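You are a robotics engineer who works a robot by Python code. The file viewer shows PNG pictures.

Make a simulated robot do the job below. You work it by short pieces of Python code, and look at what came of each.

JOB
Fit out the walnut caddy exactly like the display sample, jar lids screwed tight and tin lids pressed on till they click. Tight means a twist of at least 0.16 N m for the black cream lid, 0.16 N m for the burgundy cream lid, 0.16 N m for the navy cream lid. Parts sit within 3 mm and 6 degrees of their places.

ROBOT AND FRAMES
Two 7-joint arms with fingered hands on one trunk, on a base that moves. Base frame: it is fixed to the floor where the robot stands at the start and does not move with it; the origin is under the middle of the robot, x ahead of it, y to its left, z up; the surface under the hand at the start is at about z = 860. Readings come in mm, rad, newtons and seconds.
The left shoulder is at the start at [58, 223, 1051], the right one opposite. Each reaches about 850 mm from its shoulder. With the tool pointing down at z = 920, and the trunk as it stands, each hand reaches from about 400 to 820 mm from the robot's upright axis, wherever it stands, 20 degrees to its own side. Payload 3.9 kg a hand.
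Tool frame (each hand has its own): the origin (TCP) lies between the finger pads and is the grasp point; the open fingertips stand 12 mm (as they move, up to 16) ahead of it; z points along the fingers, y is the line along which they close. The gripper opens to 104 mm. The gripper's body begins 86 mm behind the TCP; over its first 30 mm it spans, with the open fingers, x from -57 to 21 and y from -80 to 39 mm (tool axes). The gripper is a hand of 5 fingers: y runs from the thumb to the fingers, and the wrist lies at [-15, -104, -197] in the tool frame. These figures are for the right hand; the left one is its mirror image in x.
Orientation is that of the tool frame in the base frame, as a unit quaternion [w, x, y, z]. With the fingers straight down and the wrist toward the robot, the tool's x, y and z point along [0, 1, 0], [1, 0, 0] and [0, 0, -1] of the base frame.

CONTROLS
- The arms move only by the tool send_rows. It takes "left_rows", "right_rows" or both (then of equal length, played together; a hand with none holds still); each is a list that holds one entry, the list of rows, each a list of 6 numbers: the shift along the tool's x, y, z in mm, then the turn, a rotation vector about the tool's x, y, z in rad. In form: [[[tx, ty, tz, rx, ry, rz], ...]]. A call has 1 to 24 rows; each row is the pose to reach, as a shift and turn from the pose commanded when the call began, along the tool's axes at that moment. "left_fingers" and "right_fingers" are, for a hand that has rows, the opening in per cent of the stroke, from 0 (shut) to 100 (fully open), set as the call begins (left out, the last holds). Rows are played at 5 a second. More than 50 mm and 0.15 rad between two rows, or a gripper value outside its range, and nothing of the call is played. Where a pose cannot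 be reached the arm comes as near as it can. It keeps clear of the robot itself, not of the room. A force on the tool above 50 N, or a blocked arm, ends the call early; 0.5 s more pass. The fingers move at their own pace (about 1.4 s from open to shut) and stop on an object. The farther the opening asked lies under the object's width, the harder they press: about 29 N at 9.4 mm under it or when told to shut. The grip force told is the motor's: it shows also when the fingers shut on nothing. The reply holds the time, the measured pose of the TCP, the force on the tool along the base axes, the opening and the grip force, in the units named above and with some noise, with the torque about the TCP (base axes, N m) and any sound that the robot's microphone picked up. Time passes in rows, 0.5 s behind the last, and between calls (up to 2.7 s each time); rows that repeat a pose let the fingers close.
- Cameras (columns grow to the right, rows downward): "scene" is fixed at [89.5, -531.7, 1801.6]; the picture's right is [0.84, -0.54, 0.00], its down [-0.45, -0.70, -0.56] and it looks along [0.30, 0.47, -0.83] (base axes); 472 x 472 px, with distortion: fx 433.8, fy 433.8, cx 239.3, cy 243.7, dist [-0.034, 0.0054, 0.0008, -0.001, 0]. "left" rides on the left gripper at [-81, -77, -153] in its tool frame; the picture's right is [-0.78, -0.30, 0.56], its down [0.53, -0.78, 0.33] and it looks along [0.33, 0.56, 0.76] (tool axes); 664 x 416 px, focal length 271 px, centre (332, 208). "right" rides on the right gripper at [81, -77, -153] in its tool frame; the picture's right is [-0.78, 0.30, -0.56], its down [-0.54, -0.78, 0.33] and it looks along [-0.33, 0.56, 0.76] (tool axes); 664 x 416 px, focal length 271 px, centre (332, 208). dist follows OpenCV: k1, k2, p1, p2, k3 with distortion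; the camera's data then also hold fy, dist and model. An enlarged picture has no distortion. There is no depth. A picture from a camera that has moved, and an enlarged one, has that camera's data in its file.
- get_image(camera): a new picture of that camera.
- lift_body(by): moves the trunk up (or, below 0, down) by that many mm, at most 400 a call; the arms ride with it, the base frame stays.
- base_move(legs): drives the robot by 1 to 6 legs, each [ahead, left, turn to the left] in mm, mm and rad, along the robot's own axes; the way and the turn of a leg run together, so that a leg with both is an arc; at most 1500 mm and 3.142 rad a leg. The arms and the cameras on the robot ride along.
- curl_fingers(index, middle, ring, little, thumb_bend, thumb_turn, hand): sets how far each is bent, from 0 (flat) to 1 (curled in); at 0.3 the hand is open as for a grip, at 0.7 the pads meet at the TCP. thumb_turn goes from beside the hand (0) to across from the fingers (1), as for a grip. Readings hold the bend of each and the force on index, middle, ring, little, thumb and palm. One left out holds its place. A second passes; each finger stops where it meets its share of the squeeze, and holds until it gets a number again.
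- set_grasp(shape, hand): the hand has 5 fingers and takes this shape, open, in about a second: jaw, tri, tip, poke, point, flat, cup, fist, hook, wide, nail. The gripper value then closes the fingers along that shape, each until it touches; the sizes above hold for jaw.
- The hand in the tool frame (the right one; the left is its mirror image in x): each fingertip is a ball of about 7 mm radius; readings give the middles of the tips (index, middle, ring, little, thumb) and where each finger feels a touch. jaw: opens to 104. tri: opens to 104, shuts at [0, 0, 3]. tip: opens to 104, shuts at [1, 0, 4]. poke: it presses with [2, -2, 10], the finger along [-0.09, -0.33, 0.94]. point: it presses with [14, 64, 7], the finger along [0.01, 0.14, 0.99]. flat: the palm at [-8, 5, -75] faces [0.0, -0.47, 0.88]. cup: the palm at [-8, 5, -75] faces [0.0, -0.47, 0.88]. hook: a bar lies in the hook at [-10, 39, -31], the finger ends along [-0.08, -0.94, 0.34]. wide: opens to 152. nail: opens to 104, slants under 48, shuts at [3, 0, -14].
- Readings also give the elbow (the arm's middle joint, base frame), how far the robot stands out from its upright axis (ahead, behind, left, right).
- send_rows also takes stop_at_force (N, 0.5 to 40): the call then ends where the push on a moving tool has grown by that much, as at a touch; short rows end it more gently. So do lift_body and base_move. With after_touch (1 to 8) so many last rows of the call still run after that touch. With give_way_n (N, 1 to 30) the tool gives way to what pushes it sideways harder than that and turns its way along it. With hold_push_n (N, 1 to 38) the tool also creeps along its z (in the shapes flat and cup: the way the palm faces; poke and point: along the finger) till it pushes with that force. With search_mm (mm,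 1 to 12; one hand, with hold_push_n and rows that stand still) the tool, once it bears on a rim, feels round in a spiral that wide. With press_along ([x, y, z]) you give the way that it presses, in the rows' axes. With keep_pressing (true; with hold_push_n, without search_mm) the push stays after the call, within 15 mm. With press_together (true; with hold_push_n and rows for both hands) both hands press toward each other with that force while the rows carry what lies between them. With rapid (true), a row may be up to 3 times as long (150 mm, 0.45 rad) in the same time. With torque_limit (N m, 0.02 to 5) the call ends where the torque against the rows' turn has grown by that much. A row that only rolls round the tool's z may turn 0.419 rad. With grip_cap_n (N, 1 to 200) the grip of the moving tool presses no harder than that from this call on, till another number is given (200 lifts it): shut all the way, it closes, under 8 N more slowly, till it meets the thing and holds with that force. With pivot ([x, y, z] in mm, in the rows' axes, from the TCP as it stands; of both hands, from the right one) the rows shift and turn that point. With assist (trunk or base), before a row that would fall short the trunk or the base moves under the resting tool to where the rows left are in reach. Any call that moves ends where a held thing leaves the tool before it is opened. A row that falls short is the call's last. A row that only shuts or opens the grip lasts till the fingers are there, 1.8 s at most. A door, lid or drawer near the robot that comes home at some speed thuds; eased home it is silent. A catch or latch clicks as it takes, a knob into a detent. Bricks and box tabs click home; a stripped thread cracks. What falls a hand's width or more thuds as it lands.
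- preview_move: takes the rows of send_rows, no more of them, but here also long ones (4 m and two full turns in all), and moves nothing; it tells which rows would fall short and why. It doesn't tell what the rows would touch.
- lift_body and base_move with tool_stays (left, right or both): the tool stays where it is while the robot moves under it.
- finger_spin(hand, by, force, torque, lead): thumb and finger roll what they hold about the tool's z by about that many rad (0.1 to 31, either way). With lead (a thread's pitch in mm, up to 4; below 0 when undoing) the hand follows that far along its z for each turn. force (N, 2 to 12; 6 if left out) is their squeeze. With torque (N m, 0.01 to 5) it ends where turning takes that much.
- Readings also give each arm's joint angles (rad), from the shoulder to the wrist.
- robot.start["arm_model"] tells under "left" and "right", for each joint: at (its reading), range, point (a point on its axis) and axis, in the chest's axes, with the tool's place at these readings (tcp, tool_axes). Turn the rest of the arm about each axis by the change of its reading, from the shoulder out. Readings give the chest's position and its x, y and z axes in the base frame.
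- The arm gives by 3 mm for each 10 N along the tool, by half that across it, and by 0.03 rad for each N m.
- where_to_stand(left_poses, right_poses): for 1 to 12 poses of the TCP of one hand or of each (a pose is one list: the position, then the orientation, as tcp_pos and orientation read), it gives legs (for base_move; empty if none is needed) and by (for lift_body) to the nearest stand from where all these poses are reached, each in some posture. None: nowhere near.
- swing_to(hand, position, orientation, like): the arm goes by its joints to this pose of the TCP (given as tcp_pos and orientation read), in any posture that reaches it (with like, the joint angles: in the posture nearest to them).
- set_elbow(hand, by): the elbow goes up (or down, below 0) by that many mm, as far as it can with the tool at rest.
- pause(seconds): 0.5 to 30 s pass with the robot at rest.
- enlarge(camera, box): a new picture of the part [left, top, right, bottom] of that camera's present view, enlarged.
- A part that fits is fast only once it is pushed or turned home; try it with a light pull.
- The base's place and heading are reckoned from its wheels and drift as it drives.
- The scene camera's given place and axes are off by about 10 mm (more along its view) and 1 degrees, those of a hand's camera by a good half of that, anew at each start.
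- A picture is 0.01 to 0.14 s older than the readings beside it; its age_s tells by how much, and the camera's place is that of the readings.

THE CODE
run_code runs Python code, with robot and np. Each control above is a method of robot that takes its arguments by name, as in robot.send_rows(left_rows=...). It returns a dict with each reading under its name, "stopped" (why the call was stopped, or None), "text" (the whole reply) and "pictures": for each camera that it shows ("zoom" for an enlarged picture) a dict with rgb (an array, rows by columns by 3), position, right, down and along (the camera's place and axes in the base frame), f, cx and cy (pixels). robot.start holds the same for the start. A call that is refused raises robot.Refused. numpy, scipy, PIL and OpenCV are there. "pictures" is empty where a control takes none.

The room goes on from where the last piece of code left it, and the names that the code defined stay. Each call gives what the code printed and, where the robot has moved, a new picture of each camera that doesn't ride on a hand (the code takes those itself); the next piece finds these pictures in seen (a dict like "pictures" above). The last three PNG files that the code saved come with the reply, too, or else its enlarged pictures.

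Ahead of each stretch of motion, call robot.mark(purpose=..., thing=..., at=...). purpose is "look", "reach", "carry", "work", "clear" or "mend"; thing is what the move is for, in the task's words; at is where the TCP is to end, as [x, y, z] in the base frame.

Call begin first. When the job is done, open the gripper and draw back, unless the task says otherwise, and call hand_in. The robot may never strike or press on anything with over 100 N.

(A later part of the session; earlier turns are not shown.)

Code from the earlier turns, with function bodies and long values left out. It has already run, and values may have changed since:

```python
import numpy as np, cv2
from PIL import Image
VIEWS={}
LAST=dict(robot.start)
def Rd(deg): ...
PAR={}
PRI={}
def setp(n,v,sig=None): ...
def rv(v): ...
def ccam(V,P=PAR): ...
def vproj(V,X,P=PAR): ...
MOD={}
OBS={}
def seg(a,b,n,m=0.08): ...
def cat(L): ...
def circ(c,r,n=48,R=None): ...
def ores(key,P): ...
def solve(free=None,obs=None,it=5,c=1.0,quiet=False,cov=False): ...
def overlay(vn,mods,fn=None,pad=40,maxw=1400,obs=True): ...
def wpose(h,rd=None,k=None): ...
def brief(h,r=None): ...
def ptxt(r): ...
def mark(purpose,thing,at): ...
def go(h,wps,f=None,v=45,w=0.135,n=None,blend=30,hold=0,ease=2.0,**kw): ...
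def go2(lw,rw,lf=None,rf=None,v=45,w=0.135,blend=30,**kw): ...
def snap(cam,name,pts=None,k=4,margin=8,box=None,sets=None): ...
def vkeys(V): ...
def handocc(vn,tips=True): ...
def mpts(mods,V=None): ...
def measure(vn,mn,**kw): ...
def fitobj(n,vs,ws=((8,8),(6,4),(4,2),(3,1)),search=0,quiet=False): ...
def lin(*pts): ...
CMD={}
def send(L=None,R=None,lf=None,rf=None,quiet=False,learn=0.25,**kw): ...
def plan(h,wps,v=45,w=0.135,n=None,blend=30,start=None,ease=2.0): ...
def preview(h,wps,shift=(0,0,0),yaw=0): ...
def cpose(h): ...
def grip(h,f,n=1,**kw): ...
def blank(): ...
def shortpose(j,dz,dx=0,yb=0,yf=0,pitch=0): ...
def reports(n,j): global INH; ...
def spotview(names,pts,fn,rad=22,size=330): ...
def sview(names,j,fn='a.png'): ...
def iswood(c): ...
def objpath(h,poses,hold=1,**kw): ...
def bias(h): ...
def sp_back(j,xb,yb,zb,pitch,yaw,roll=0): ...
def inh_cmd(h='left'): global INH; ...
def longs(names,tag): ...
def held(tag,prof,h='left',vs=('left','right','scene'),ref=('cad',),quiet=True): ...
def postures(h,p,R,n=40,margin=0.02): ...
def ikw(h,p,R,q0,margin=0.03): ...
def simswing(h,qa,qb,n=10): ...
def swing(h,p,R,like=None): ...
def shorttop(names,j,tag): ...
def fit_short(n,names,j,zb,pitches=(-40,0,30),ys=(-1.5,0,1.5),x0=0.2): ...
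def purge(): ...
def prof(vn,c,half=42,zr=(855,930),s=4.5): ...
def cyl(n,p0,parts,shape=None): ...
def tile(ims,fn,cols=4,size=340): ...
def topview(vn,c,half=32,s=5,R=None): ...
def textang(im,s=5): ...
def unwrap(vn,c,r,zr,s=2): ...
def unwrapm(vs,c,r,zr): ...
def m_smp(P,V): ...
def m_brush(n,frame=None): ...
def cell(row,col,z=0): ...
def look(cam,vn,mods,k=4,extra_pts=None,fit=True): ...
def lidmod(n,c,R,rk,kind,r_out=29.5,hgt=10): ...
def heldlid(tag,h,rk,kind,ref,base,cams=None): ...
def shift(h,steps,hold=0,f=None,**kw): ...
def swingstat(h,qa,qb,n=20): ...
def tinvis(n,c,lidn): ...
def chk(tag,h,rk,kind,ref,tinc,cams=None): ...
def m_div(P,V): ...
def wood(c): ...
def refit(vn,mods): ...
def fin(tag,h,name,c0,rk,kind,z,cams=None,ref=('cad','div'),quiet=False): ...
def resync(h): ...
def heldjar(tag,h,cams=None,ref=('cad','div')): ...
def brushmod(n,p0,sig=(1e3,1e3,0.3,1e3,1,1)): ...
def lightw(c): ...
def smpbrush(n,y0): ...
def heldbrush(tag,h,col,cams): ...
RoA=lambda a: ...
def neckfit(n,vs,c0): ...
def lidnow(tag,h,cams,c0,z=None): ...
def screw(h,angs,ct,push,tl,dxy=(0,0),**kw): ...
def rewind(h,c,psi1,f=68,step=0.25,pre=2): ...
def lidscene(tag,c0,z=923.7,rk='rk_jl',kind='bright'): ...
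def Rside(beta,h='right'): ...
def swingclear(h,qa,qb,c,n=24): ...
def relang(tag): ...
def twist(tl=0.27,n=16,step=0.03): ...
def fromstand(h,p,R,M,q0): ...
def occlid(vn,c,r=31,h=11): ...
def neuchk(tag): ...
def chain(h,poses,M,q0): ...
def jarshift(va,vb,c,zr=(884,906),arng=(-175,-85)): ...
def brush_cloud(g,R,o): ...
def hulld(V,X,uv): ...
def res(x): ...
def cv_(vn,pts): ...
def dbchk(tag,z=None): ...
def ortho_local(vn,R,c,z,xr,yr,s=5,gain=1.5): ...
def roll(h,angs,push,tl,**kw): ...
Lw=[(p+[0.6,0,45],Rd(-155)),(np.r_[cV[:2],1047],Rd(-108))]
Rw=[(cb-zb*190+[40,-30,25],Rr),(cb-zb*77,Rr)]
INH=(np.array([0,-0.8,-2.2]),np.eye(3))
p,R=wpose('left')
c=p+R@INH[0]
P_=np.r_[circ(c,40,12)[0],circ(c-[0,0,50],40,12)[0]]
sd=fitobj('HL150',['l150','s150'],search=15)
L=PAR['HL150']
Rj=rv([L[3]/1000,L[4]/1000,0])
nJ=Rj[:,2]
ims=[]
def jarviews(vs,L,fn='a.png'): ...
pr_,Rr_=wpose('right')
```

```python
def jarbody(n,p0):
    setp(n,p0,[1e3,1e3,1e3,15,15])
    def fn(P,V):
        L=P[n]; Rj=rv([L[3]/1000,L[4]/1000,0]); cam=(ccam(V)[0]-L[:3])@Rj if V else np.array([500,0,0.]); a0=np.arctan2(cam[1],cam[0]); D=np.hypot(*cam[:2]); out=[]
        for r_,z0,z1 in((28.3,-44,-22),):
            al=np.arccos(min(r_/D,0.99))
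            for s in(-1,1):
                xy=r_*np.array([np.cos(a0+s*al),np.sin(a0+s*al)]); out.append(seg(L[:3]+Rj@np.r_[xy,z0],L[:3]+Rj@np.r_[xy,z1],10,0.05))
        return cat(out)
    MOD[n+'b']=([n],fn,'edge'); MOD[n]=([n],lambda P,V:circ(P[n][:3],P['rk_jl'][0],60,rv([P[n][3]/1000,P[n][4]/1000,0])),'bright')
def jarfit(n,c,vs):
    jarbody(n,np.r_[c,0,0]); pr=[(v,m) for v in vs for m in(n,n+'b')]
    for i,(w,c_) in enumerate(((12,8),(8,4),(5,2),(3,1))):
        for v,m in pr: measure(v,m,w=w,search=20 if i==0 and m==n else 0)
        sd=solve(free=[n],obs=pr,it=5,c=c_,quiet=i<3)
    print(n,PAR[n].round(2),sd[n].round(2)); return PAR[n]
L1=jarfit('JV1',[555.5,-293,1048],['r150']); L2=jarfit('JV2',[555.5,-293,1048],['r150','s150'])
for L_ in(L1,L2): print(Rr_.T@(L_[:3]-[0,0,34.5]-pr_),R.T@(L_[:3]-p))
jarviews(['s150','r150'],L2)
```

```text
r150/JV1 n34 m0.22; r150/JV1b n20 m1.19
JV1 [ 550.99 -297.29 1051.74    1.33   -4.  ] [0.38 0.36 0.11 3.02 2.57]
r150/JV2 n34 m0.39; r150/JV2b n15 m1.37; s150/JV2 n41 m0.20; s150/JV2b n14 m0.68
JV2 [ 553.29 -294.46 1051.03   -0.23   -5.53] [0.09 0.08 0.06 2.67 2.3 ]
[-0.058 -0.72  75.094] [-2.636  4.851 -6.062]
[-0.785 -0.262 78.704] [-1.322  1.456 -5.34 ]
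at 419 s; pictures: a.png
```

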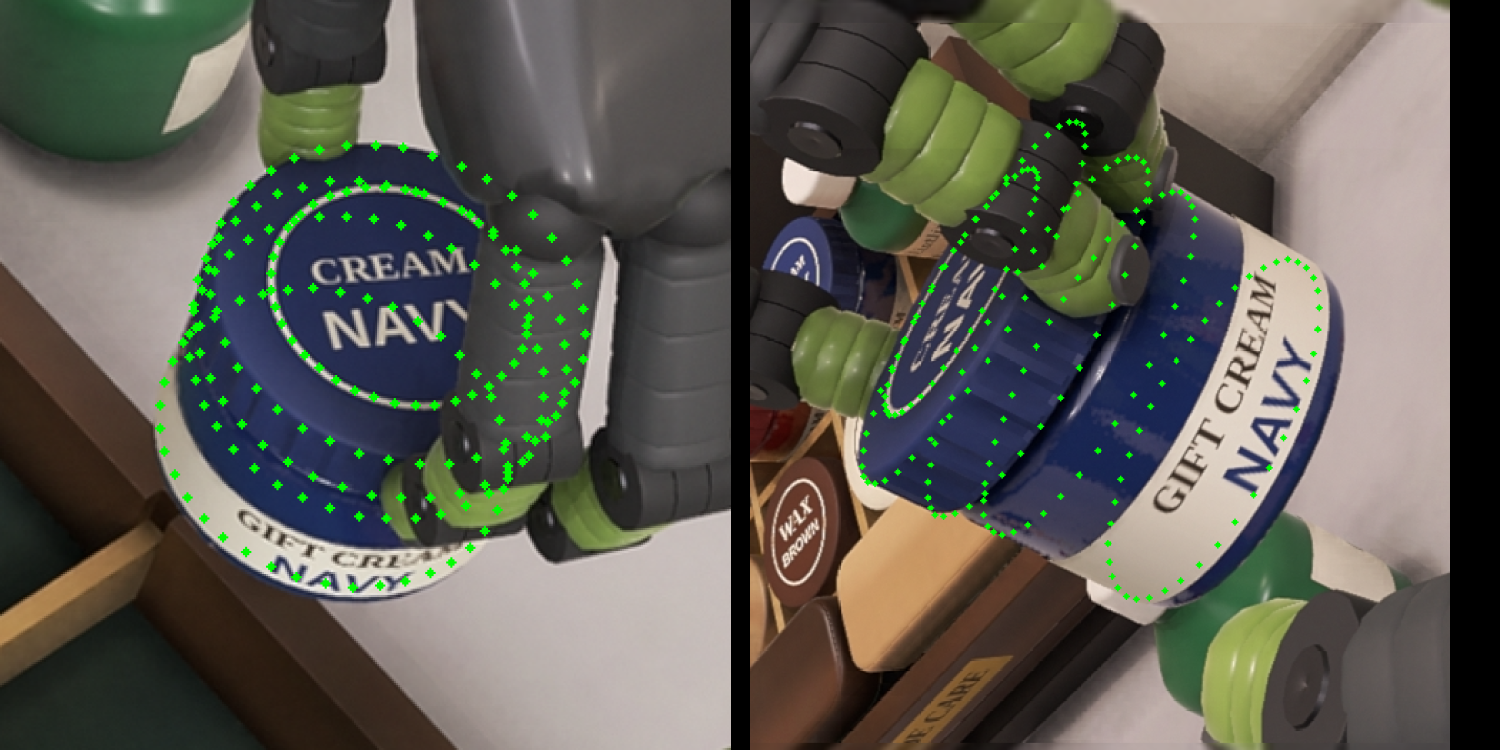

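```python
pc,Rc_=cpose('right'); d=Rr_@np.array([-0.8,-0.3,75.5])
mark('reach','navy cream jar',pr_+d)
r=go('right',[(pc+d,Rc_)],v=18,learn=0)
pr_,Rr_=wpose('right')
P_=np.r_[circ(L2[:3],40,12)[0],circ(L2[:3]-[0,0,50],40,12)[0]]
snap('right','r151',P_,k=4); handocc('r151'); snap('scene','s151',P_,k=6)
L1=jarfit('JV3',L2[:3],['r151']); L3=jarfit('JV4',L2[:3],['r151','s151'])
for L_ in(L1,L3): print(Rr_.T@(L_[:3]-[0,0,34.5]-pr_))
jarviews(['s151','r151'],L3); brief('left')
```

```text
| left_touch: [[-7.3, 26.8, 3.3], [8.2, 26.9, 3.1], -, -, [-1.1, -30.3, 1.6]]
right t=421.0 p=[ 551.03 -298.79 1016.1 ] yaw=-31.98 tilt=[1338.3 -832.3] F=[-0.2, -0.3, -0.3] M=[0.03, 0.02, 0.03] w=76.8 gf=0.1 ff=[0.1, 0.1, 0.0, 0.0, 0.0, 0.1] q=[1.96, 0.65, -2.04, 2.21, 2.86, 1.03, 0.44]
   rows 7 meas-cmd [-1.89 -1.7   2.  ] [6.3 0.3 0.3]
r151/JV3 n50 m0.31; r151/JV3b n15 m1.02
JV3 [ 551.28 -295.75 1049.33   -1.81   -2.25] [0.22 0.16 0.08 1.84 1.63]
r151/JV4 n45 m0.33; r151/JV4b n15 m1.20; s151/JV4 n41 m0.10; s151/JV4b n15 m0.43
JV4 [ 554.69 -292.93 1048.09    5.7    -6.1 ] [0.08 0.07 0.05 1.79 1.67]
[-1.288 -1.402  2.707]
[-2.55   0.004  6.899]
left t=421.0 p=[ 555.05 -293.11 1045.5 ] yaw=-108.02 tilt=[-3.2 -7.6] F=[-1.1, -0.6, -1.3] M=[0.03, 0.01, 0.0] w=47.2 gf=19.4 ff=[10.4, 9.2, 0.1, 0.1, 19.2, 0.0] q=[1.95, 0.38, -1.31, 1.2, 2.11, -1.49, -0.77]
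at 421 s; pictures: scene, a.png
```

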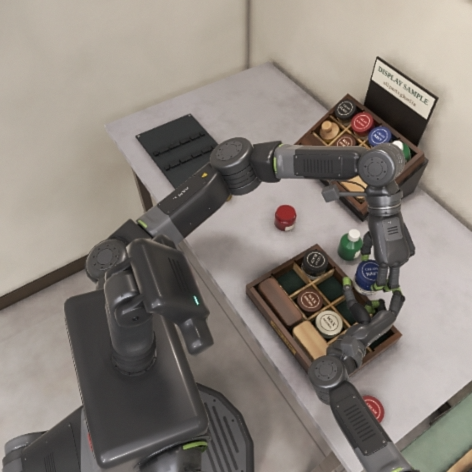

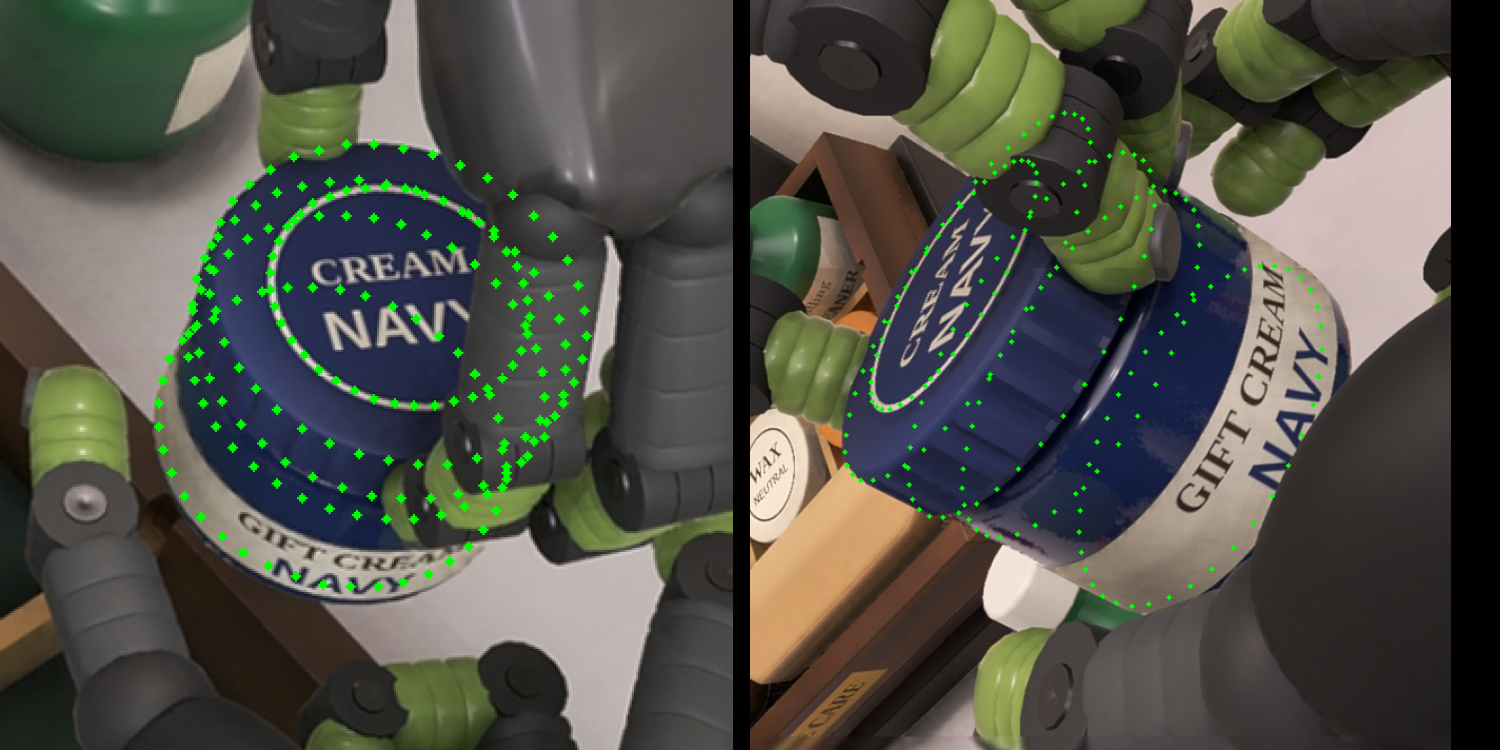

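```python
d=Rr_@np.array([-2.0,-0.5,4.0])
mark('work','navy cream lid',[555,-293,1046])
r=shift('right',lin((d,1)),hold=5,f=0,grip_cap_n=20); brief('left')
if r['right_finger_force']<19 or sum(r['right_finger forces'])<34: r=grip('right',0,2,learn=0); brief('left')
```

```text
| left_mean force: [-0.58, 0.14, -1.4]
  | left_touch: [[-8.1, 26.9, 4.4], [7.7, 27.5, 3.2], -, -, [-1.8, -29.7, 2.3]]
  | right_touch: [[8.6, 28.0, 3.6], [-9.6, 28.3, 3.7], -, -, [0.2, -30.2, 2.7]]
right t=422.7 p=[ 552.65 -293.2  1013.2 ] yaw=-31.87 tilt=[1338.  -829.1] F=[0.1, 0.2, 0.8] M=[0.01, 0.0, -0.01] w=50.6 gf=19.9 ff=[9.4, 9.4, 0.1, 0.0, 17.7, 0.0] q=[1.95, 0.63, -2.03, 2.2, 2.86, 1.03, 0.44]
   rows 6 meas-cmd [-1.97  0.22  1.08] [4.4 0.8 2.3]
left t=422.7 p=[ 554.85 -293.1  1045.7 ] yaw=-108.02 tilt=[-3.2 -7.6] F=[-0.8, 1.1, -1.1] M=[0.0, -0.02, -0.05] w=47.4 gf=19.6 ff=[10.8, 9.2, 0.1, 0.0, 19.2, 0.0] q=[1.95, 0.38, -1.31, 1.2, 2.11, -1.49, -0.77]
at 423 s; pictures: scene
```

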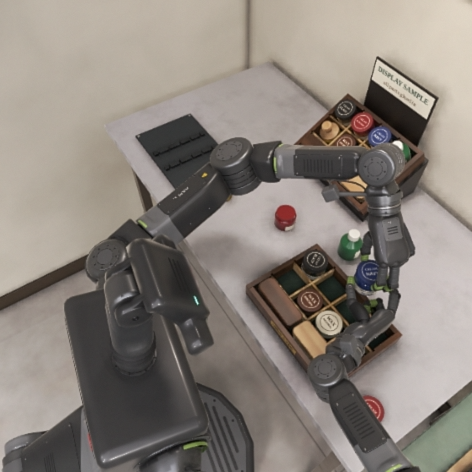

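```python
nJ=np.array([0,0,1.])
r=twist(0.27,n=18)
print(r['left_ft_torque'],r['right_ft_torque'],r.get('sound'),[l for l in r['text'].split('\n') if 'sound' in l or 'heard' in l])
```

```text
STOPPED: stopped in row 10 (left hand): the torque grew by the amount asked; the commanded pose is now the measured one
  | left_touch: [[-10.0, 26.4, 4.0], [8.1, 25.9, 3.2], -, -, [-0.7, -30.4, 2.5]]
  | right_touch: [[9.1, 27.1, 3.8], [-9.2, 26.4, 3.9], -, -, [-0.7, -30.0, 2.9]]
  | stopped in row 10 (left hand): the torque grew by the amount asked; the commanded pose is now the measured one
left t=427.2 p=[ 554.95 -293.8  1045.8 ] yaw=-122.34 tilt=[-1.1 -3.8] F=[-1.5, 1.1, -3.3] M=[-0.02, 0.03, 0.28] w=46.0 gf=19.8 ff=[9.8, 10.3, 0.1, 0.0, 19.2, 0.0] q=[1.93, 0.28, -1.27, 1.03, 2.15, -1.67, -1.03]
   rows 18 meas-cmd [ 1.3   1.96 -1.2 ] [ -1.7  -3.7 289.7]
right t=427.2 p=[ 554.64 -295.3  1013.2 ] yaw=-32.88 tilt=[1326.4 -851.3] F=[1.1, -0.5, 1.8] M=[0.05, 0.0, -0.29] w=48.0 gf=19.9 ff=[10.2, 10.3, 0.1, 0.1, 19.0, 0.0] q=[1.95, 0.63, -2.03, 2.2, 2.87, 1.06, 0.44]
[-0.02, 0.03, 0.28] [0.05, 0.0, -0.29] None []
at 427 s; pictures: scene
```

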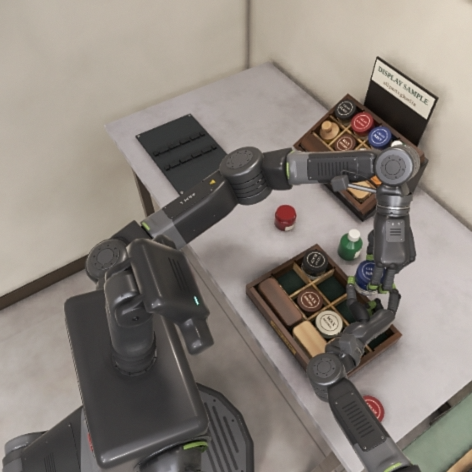

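```python
tgt=cell(0,2)
pr_,Rr_=wpose('right'); zb=Rside(58)[:,2]
park=np.array([545,-622,1061.])
mark('clear','navy cream jar',park)
r=shift('right',lin(([0,0,0],1)),hold=1,f=72); brief('left')
p,R=wpose('left')
Rw=[(pr_-zb*95,Rside(58)),(pr_-zb*150+[50,-50,20],Rside(58.5)),(park,Rside(59))]
Rt=Rd(-170); pt=np.r_[tgt[:2],0]-Rt@np.array([0,-0.8,0])+[0,0,956]
Lw=[(pt+[3,0,40],Rd(-160)),(pt,Rt)]
print(ptxt(preview('left',Lw))); print(ptxt(preview('right',Rw)))
print(relang('152') is None)
```

```text
| left_mean force: [-0.61, 0.48, -1.72]
  | left_touch: [[-7.7, 26.8, 4.3], [6.8, 27.2, 4.5], -, -, [1.7, -29.9, 1.5]]
right t=428.9 p=[ 554.34 -295.2  1013.  ] yaw=-32.34 tilt=[1333.  -840.8] F=[0.0, -0.1, 0.3] M=[-0.03, -0.03, 0.0] w=77.9 gf=0.1 ff=[0.1, 0.0, 0.1, 0.0, 0.0, 0.0] q=[1.95, 0.63, -2.03, 2.2, 2.86, 1.04, 0.44]
   rows 2 meas-cmd [-0.27 -1.78  0.88] [ 6.3  0.3 -6. ]
left t=428.9 p=[ 553.65 -294.7  1044.8 ] yaw=-122.96 tilt=[-3.1 -3.3] F=[0.3, 0.1, -1.2] M=[-0.03, 0.02, -0.01] w=46.0 gf=20.3 ff=[10.7, 9.9, 0.0, 0.0, 19.5, 0.1] q=[1.93, 0.28, -1.27, 1.03, 2.15, -1.67, -1.03]
every row is in reach
every row is in reach
HL152 [ 555.1 -294.3 1046.4  -13.5  -24.3] text 47.5 yaw -123.0
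False
at 429 s; pictures: scene, 2985_zoom.png, 2986_zoom.png
```

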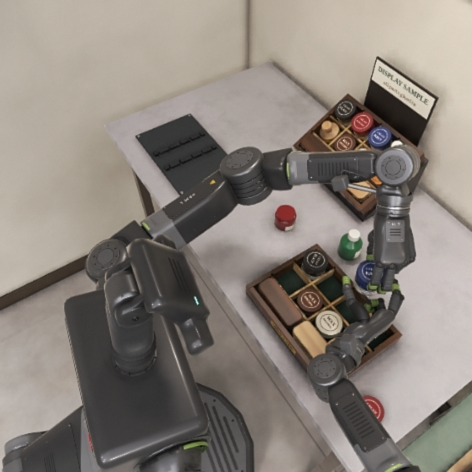

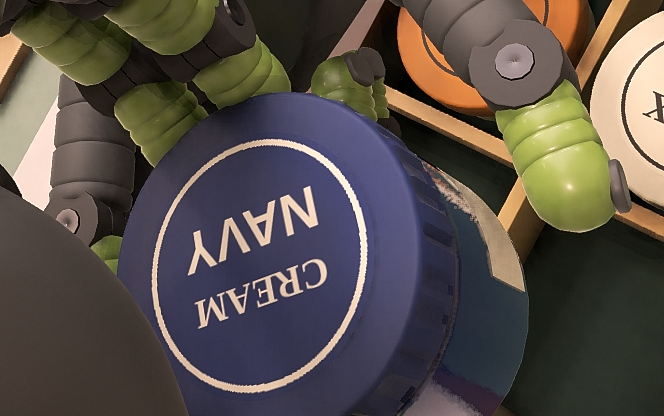

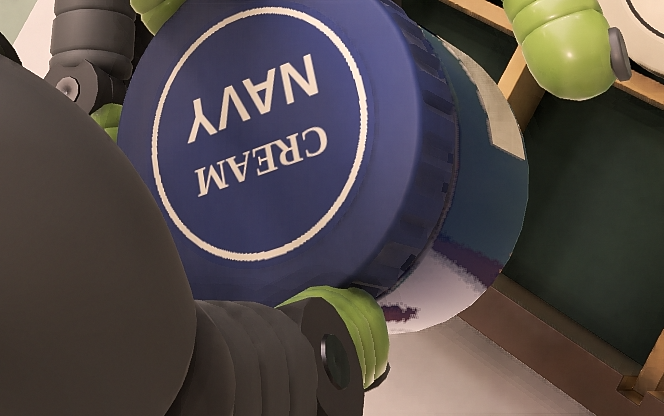

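```python
def labelimg(vn,L,a0,span=70,z=(-22,-50),gain=1.2):
    V=VIEWS[vn]; Rj=rv([L[3]/1000,L[4]/1000,0])
    A,Z=np.meshgrid(np.radians(np.arange(a0-span,a0+span,0.125)),np.arange(z[0],z[1],-0.2)); X=np.stack([28.3*np.cos(A),28.3*np.sin(A),Z],-1)@Rj.T+L[:3]; uv=vproj(V,X).astype(np.float32)
    im=np.clip(cv2.remap(V['rgb'],uv[...,0],uv[...,1],cv2.INTER_CUBIC).astype(float)*gain,0,255).astype(np.uint8)
    for a_ in range(a0-span,a0+span,10): cv2.line(im,((a_-a0+span)*8,0),((a_-a0+span)*8,10),(255,255,0)); cv2.putText(im,str(a_),((a_-a0+span)*8+2,22),0,0.4,(255,255,0))
    return im
P_=np.r_[circ(L3[:3],40,12)[0],circ(L3[:3]-[0,0,50],40,12)[0]]
snap('right','r153',P_,k=4); handocc('r153'); snap('scene','s153',P_,k=6)
L4=jarfit('JV5',L3[:3],['r153','s153'])
Image.fromarray(np.concatenate([labelimg('r153',L4,230),labelimg('s153',L4,230),labelimg('r151',L3,230),labelimg('s151',L3,230)],0)).save('a.png')
```

```text
r153/JV5 n32 m0.63; r153/JV5b n11 m0.70; s153/JV5 n37 m0.65; s153/JV5b n17 m1.00
JV5 [ 554.22 -294.24 1049.11   -1.09  -11.54] [0.12 0.09 0.06 2.55 1.83]
at 429 s; pictures: a.png
```

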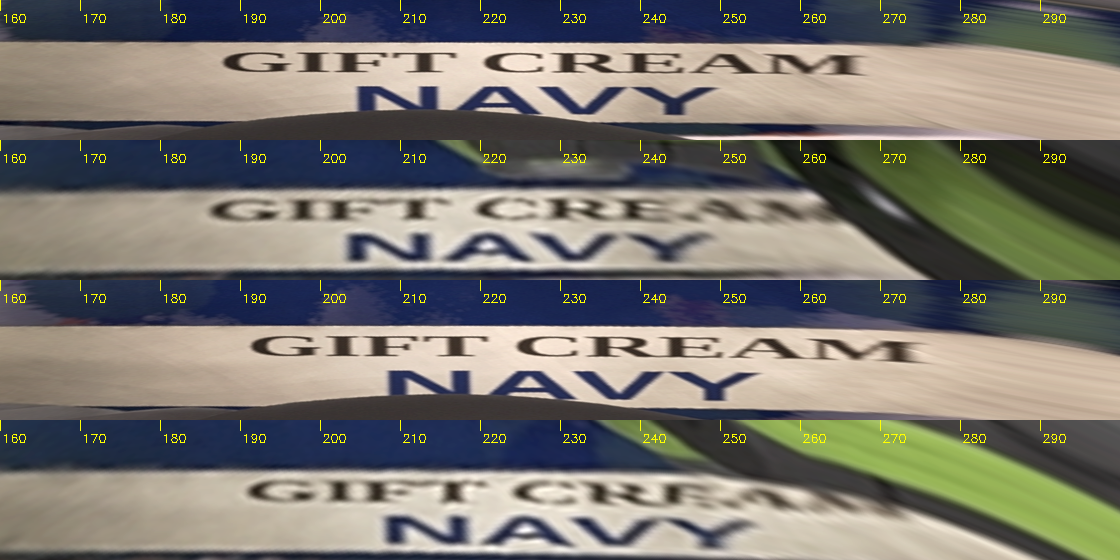

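```python
resync('left')
Rt=Rd(-169); pt=np.r_[tgt[:2],0]-Rt@np.array([0,-0.8,0])+[0,0,932]
Lw=[(pt+[2,0,62],Rd(-164)),(pt+[0,0,30],Rt),(pt,Rt)]
mark('carry','navy cream jar',pt-[0,0,10])
sR=plan('right',Rw,v=36,blend=40); sL=plan('left',Lw,v=20,blend=20); print(len(sR),len(sL))
r=send(L=[CMD['left']]*3+sL,R=sR,learn=0)
```

```text
12 11
  | left_touch: [[-7.7, 27.1, 3.3], [6.5, 26.4, 3.0], -, -, [-1.0, -29.7, 1.6]]
left t=433.9 p=[ 543.94 -295.47  933.2 ] yaw=-168.42 tilt=[4.1 1.8] F=[0.6, -0.3, -2.2] M=[0.0, -0.03, 0.0] w=46.3 gf=20.2 ff=[10.4, 11.1, 0.1, 0.0, 20.3, 0.1] q=[1.83, 0.08, -1.48, 0.79, 2.19, -1.96, -1.88]
   rows 14 meas-cmd [ 0.52 -2.13  1.2 ] [ 4.1  1.8 10.2]
right t=433.9 p=[ 540.69 -623.36 1060.  ] yaw=-31.69 tilt=[1343.  -828.2] F=[0.9, 0.6, -0.7] M=[0.01, -0.03, -0.01] w=77.9 gf=0.0 ff=[0.1, 0.1, 0.0, 0.0, 0.0, 0.0] q=[2.27, 1.42, -2.21, 1.84, 0.72, 0.2, 2.46]
   rows 14 meas-cmd [-4.31 -1.37 -1.  ] [  6.5  -2.8 -12. ]
at 434 s; pictures: scene
```

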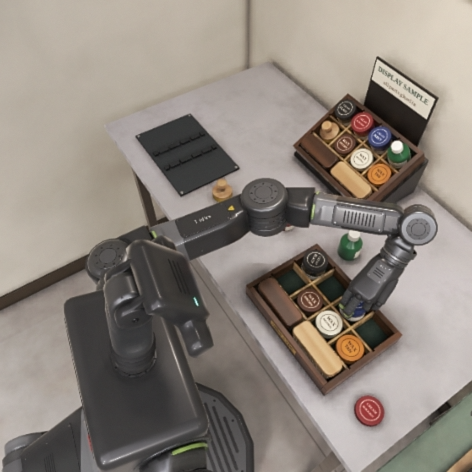

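```python
def jarchk(tag,z=None,cams=('left','scene')):
    p,R=wpose('left'); c=p+R@INH[0] if z is None else np.r_[tgt[:2],z]; vs=[]
    P_=np.r_[circ(c,40,12)[0],circ(c-[0,0,50],40,12)[0]]
    for cam in cams:
        vn=cam[0]+tag
        if cam=='scene': snap(cam,vn,P_,k=6)
        else: snap(cam,vn,np.r_[mpts(['cad']),P_],k=4); handocc(vn); refit(vn,['cad','div'])
        vs.append(vn)
    L=jarfit('JC'+tag,c,vs); Rj=rv([L[3]/1000,L[4]/1000,0])
    print('in tool',(R.T@(L[:3]-p)).round(2),'offset top',(L[:2]-tgt[:2]).round(2),'foot',((L[:3]-49.6*Rj[:,2])-np.r_[tgt[:2],874]).round(2),'text',textang(topview(vs[0],L[:3])))
    jarviews(vs,L); return L
L=jarchk('154')
```

```text
l154 [ 1.1 -0.3 -0.2 -0.3 -0.4  0.9] ['cad n65 m0.26', 'div n63 m0.66']
l154/JC154 n38 m0.44; l154/JC154b n10 m0.63; s154/JC154 n14 m0.28; s154/JC154b n12 m1.45
JC154 [ 545.1  -293.07  936.4    -1.11   -8.81] [0.05 0.07 0.12 2.74 3.63]
in tool [-2.13 -1.61 -3.19] offset top [0.88 0.12] foot [ 1.32  0.06 12.8 ] text 0.0
at 434 s; pictures: a.png
```

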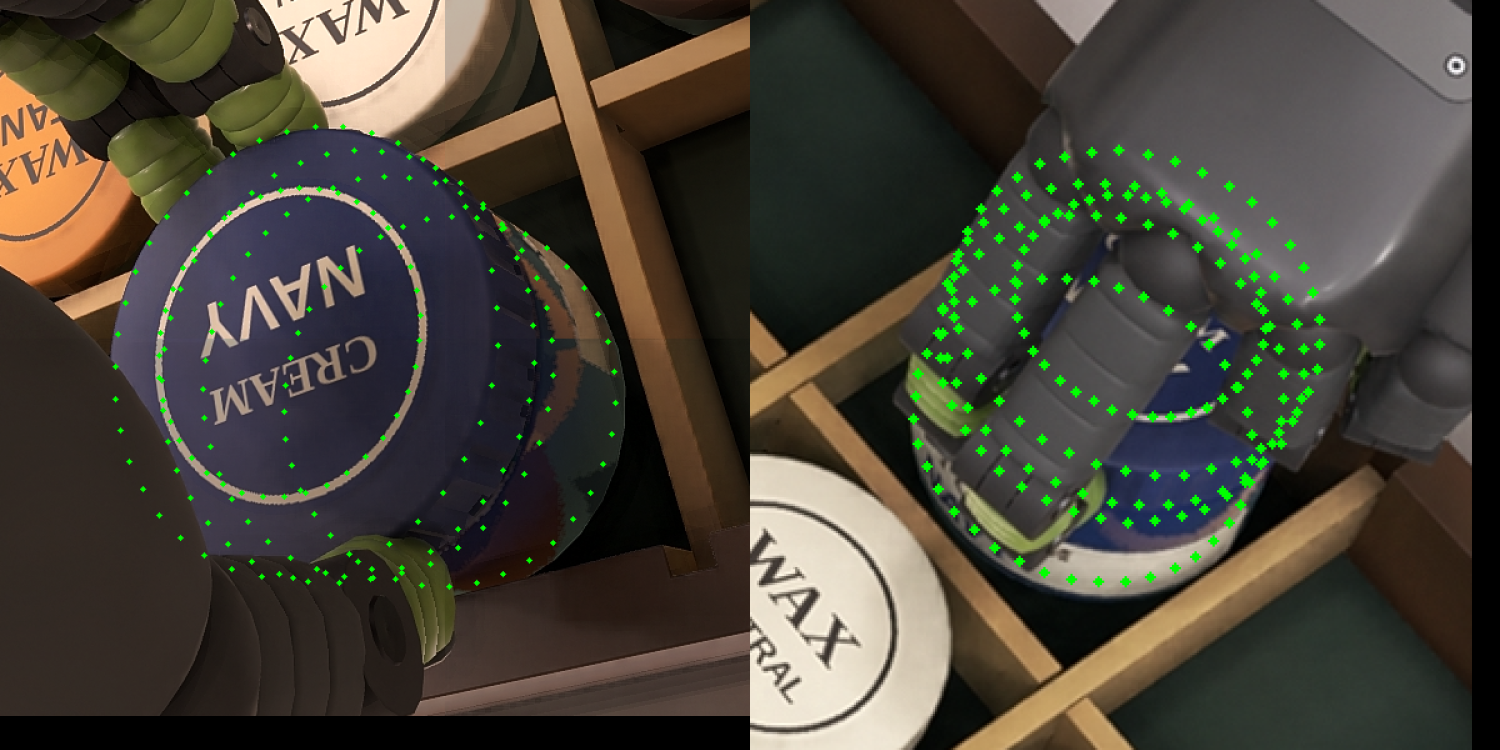

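```python
r=shift('left',lin(([-1.2,0,-6],1),([-1.2,0,-11],1),([-1.2,0,-14],1)),stop_at_force=4)
L=jarchk('155')
```

```text
STOPPED: stopped in row 3 (left hand): the force on the tool changed by as much as was asked; the commanded pose now lies on the row's line, as far along as the tool got
  | left_touch: [[-8.0, 26.7, 4.0], [6.8, 26.7, 3.1], -, -, [-1.2, -29.6, 1.9]]
  | stopped in row 3 (left hand): the force on the tool changed by as much as was asked; the commanded pose now lies on the row's line, as far along as the tool got
left t=435.4 p=[ 542.55 -293.87  920.9 ] yaw=-168.42 tilt=[4.1 1.8] F=[0.1, 0.0, -0.2] M=[0.04, -0.04, 0.01] w=46.2 gf=20.2 ff=[10.2, 10.1, 0.1, 0.0, 19.8, 0.0] q=[1.81, 0.09, -1.48, 0.82, 2.18, -1.94, -1.88]
   rows 3 meas-cmd [ 0.32 -0.52  2.9 ] [ 4.1  1.8 10.2]
l155 [-0.2  0.2 -0.3  0.7 -0.2 -0.3] ['cad n38 m0.11', 'div n13 m1.38']
l155/JC155 n42 m0.48; l155/JC155b n7 m0.53; s155/JC155 n13 m1.76; s155/JC155b n13 m1.36
JC155 [ 543.   -291.26  923.51  -23.42  -46.67] [0.07 0.09 0.17 3.1  4.49]
in tool [-2.48 -0.96 -2.6 ] offset top [-1.22  1.93] foot [ 1.09  0.77 -0.02] text 0.0
at 435 s; pictures: scene, a.png
```

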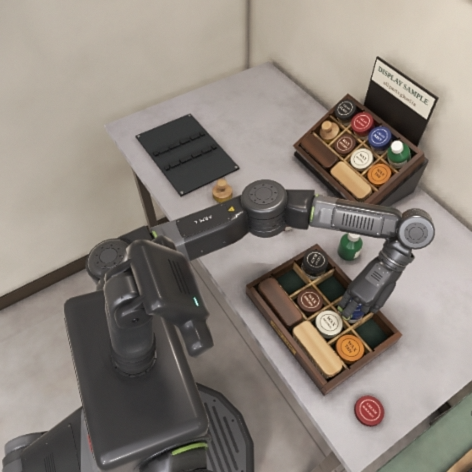

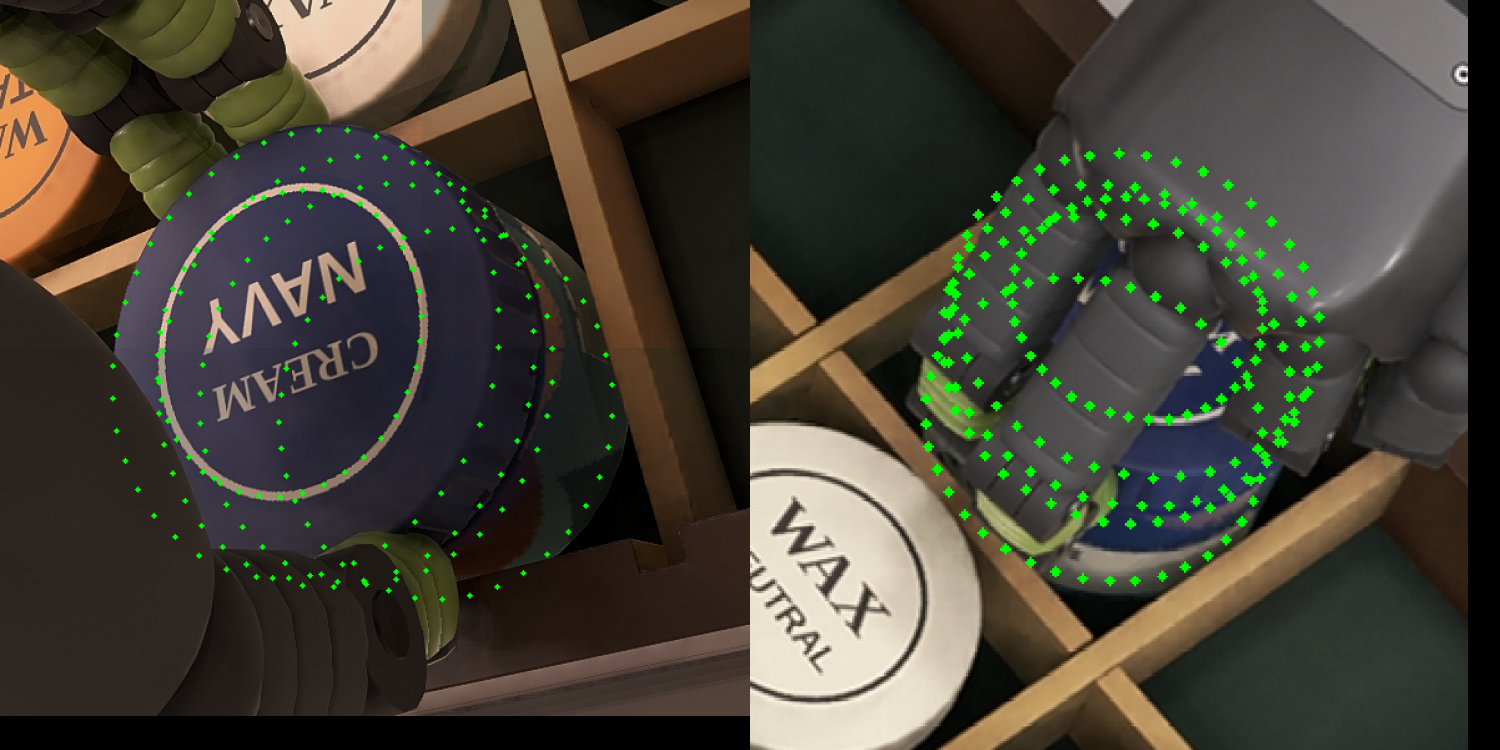

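```python
def ringfix(n,vs,c,rk='rk_jl',kind='bright',sz=0.2):
    lidmod(n,c,None,rk,kind); PRI[n]=(np.r_[c,0,0],np.array([100,100,sz,4,4.])); fitobj(n,vs,search=10,quiet=True); print(n,vs,PAR[n].round(2),'offset',(PAR[n][:2]-tgt[:2]).round(2)); return PAR[n]
ringfix('R155',['l155'],np.r_[tgt[:2],923.9]); ringfix('R154',['l154'],np.r_[tgt[:2],936.2])
print(PAR['v_l154'],PAR['v_l155'])
Image.fromarray(overlay('l155',['cad','div','R155'],pad=10)).save('a.png')
```

```text
R155 ['l155'] [ 543.23 -290.92  923.71    1.76   -1.09] offset [-0.98  2.27]
R154 ['l154'] [ 544.97 -293.19  936.13    0.22   -0.25] offset [ 0.76 -0.01]
[ 1.101 -0.277 -0.186 -0.299 -0.372  0.905] [-0.185  0.17  -0.316  0.725 -0.233 -0.323]
at 435 s; pictures: a.png
```

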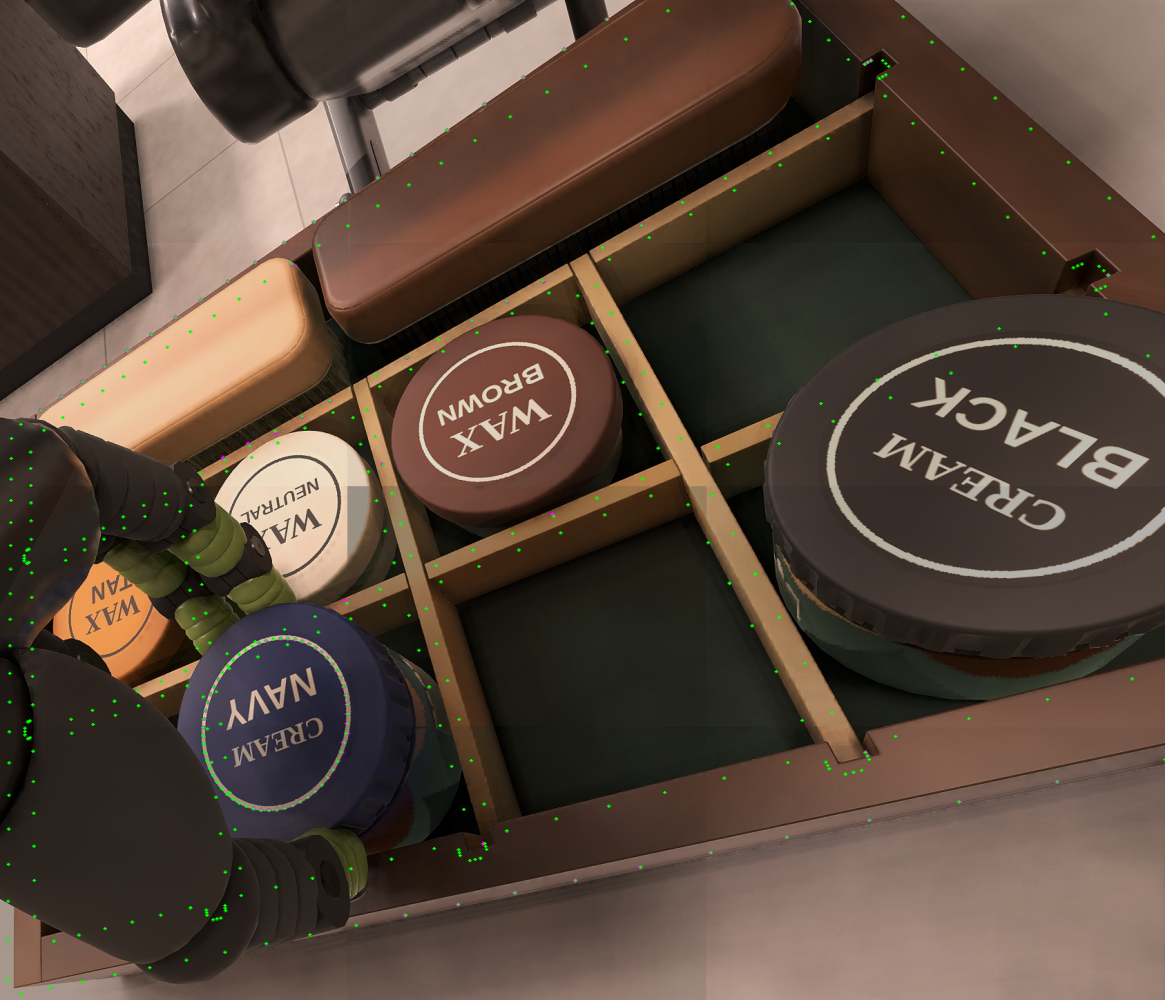

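```python
def refit(vn,mods,search=25):
    pr=[(vn,m) for m in mods]; vkeys(VIEWS[vn]); PRI['v_'+vn]=(np.zeros(6),np.array([1,1,1,2,2,2.]))
    for i,(w,c) in enumerate(((8,5),(10,4),(5,3),(4,1.5),(3,1))):
        for v,m in pr: measure(v,m,w=w,search=search if i==0 else 0)
        solve(free=['v_'+vn],obs=pr,it=5,c=c,quiet=True)
    print(vn,PAR['v_'+vn].round(1),['%s n%d m%.2f'%(m,len(OBS[(v,m)]['idx']),np.median(np.abs(ores((v,m),PAR)))) for v,m in pr if (v,m) in OBS])
refit('l155',['cad','div']); ringfix('R155',['l155'],np.r_[tgt[:2],923.9])
refit('l154',['cad','div']); ringfix('R154',['l154'],np.r_[tgt[:2],936.2])
snap('scene','s156',mpts(['cad']),k=6); keep=PAR['cad'].copy()
for w,c_ in((8,4),(4,2),(3,1)):
    measure('s156','cad',w=w,search=10 if w==8 else 0); solve(free=['cad'],obs=[('s156','cad')],c=c_,quiet=w>3)
print(PAR['cad'].round(2),keep.round(2)); PAR['cad']=keep
Image.fromarray(overlay('l155',['cad','div','R155'],pad=10)).save('a.png')
```

```text
l155 [ 2.4 -1.5  0.3  0.4  2.6 -0.3] ['cad n99 m0.44', 'div n94 m0.79']
R155 ['l155'] [ 544.61 -292.9   923.82    2.57   -1.23] offset [0.39 0.29]
l154 [ 1.3 -0.2 -0.4 -0.8 -0.3 -0. ] ['cad n104 m0.50', 'div n98 m0.78']
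R154 ['l154'] [ 545.12 -293.06  936.1     0.5    -0.51] offset [0.9  0.12]
s156/cad n203 m0.22
[ 479.64 -259.71   15.07  904.  ] [ 479.72 -259.63   14.69  903.82]
at 435 s; pictures: a.png
```

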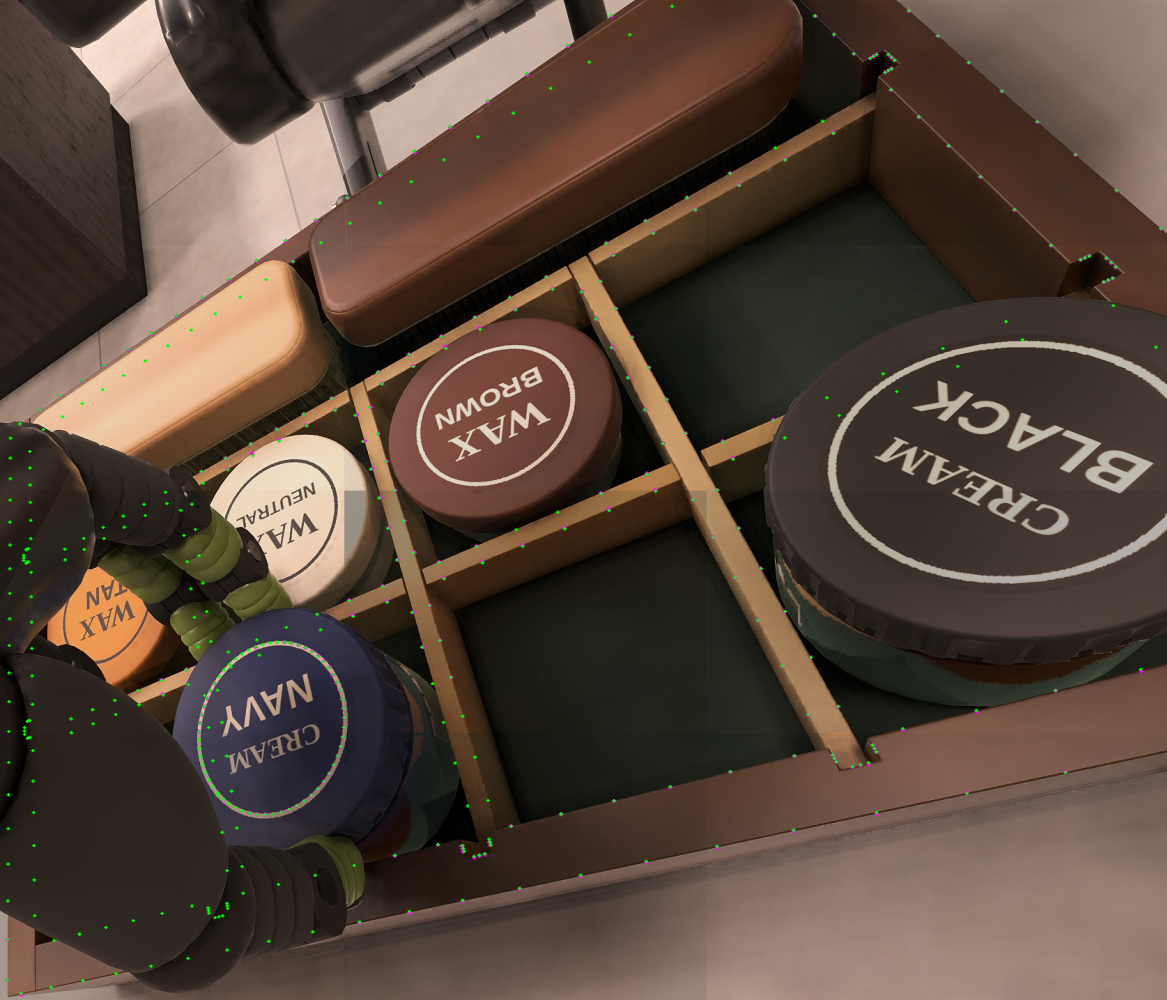

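```python
p,R=wpose('left'); cB=np.array([408.8,-194.2,874.]); Rg=Rd(-179.8); gp=cB-Rg@np.array([0,-1.2,0])+[0,0,43.2]; print(gp)
wps=[(p+[0,0,32],Rd(-170)),(gp+[0,0,36],Rg),(gp,Rg)]
print(ptxt(preview('left',wps+[(gp+[0,0,55],Rg)]+[(gp+[0,0,55],Rd(a)) for a in(-150,-120,-90,-60,-30,0.8)]+[(gp,Rd(0.8))])))
q=np.array(LAST['left_joint angles'])
for nm,pp,a in [('up',p+[0,0,32],-170),('over',gp+[0,0,36],-179.8),('grip',gp,-179.8)]+[('r',gp+[0,0,55],a) for a in np.linspace(-179.8,0.8,13)]+[('down',gp,0.8)]:
    q,e=ikw('left',pp,Rd(a),q); print(nm,round(a),q.round(2),round(e,4))
```

```text
[ 407.6   -194.204  917.2  ]
every row is in reach
up -170 [ 1.89  0.05 -1.57  0.75  2.28 -1.98 -1.92] 0.0001
over -180 [ 1.9   0.52 -1.5   1.7   2.39 -1.79 -1.65] 0.0
grip -180 [ 1.84  0.53 -1.54  1.73  2.32 -1.74 -1.68] 0.0
r -180 [ 1.93  0.52 -1.49  1.68  2.42 -1.82 -1.63] 0.0001
r -165 [ 1.94  0.6  -1.5   1.73  2.43 -1.68 -1.45] 0.0001
r -150 [ 1.96  0.68 -1.52  1.8   2.41 -1.53 -1.26] 0.0001
r -135 [ 2.    0.77 -1.55  1.89  2.38 -1.37 -1.05] 0.0002
r -120 [ 2.04  0.84 -1.58  1.98  2.31 -1.22 -0.81] 0.0003
r -105 [ 2.11  0.91 -1.64  2.08  2.2  -1.09 -0.53] 0.0005
r -90 [ 2.2   0.95 -1.71  2.18  2.05 -0.98 -0.2 ] 0.0008
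r -74 [ 2.3   0.96 -1.78  2.27  1.87 -0.93  0.19] 0.0009
r -59 [ 2.39  0.93 -1.85  2.35  1.68 -0.94  0.61] 0.0008
r -44 [ 2.47  0.87 -1.89  2.4   1.54 -1.02  1.02] 0.0006
r -29 [ 2.52  0.77 -1.9   2.43  1.47 -1.14  1.38] 0.0007
r -14 [ 2.56  0.66 -1.91  2.42  1.49 -1.27  1.7 ] 0.0007
r 1 [ 2.58  0.54 -1.92  2.39  1.56 -1.39  1.97] 0.0005
down 1 [ 2.48  0.48 -2.02  2.45  1.37 -1.35  2.13] 0.0003
at 435 s; pictures: scene
```

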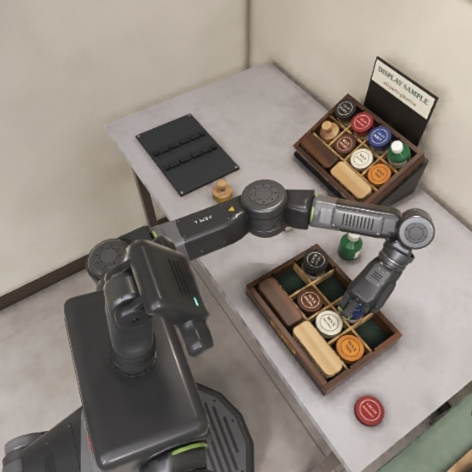

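```python
mark('clear','navy cream jar',p+[0,0,30])
r=shift('left',lin(([0,0,0.5],1)),hold=1,f=66)
gp[2]=918.0
mark('mend','dark brush',gp)
wps=[(p+[0,0,34],Rd(-169)),(gp+[0,0,36],Rg),(gp,Rg)]
r=go('left',wps,v=26,blend=22,learn=0)
```

```text
left t=437.2 p=[ 542.25 -293.86  920.9 ] yaw=-168.42 tilt=[4.1 1.8] F=[-1.1, -0.9, 0.6] M=[0.01, 0.03, -0.03] w=69.1 gf=0.1 ff=[0.0, 0.0, 0.0, 0.1, 0.0, 0.1] q=[1.8, 0.09, -1.48, 0.82, 2.18, -1.94, -1.87]
   rows 2 meas-cmd [-0.29  0.   -0.56] [ 4.1  1.8 10.2]
left t=439.9 p=[ 407.16 -196.13  917.2 ] yaw=-179.37 tilt=[ 1.4 -1.4] F=[0.4, -0.4, -0.3] M=[0.01, -0.05, 0.01] w=69.2 gf=0.1 ff=[0.1, 0.1, 0.1, 0.0, 0.0, 0.0] q=[1.82, 0.54, -1.5, 1.74, 2.31, -1.75, -1.65]
   rows 11 meas-cmd [-0.43 -1.93 -0.8 ] [ 1.4 -1.4  7.4]
at 440 s; pictures: scene
```

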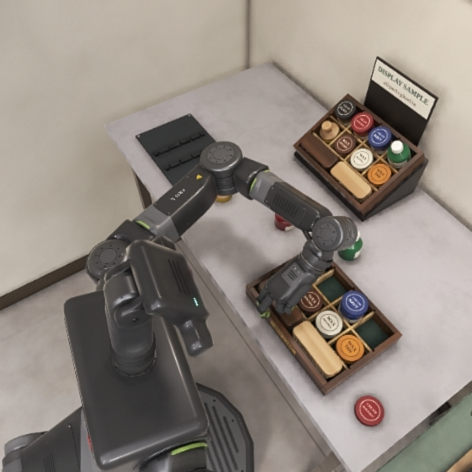

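```python
n2,imD=lidscene('157',cell(0,2),z=923.7)
Image.fromarray(imD).save('b.png')
snap('left','l157',np.r_[mpts(['FBD']),mpts(['cad'])],k=4); handocc('l157'); refit('l157',['cad','div'])
Image.fromarray(overlay('l157',['cad','div'],pad=10)).save('a.png')
```

```text
s157/LS157 n60 m0.02
LS157 [ 544.62 -293.06  923.7     0.03    0.02] offset [0.4  0.13] text 0.0
l157 [ 1.5 -0.6  1.9  1.7  0.1  1.7] ['cad n57 m0.67', 'div n32 m0.46']
at 440 s; pictures: b.png, a.png
```

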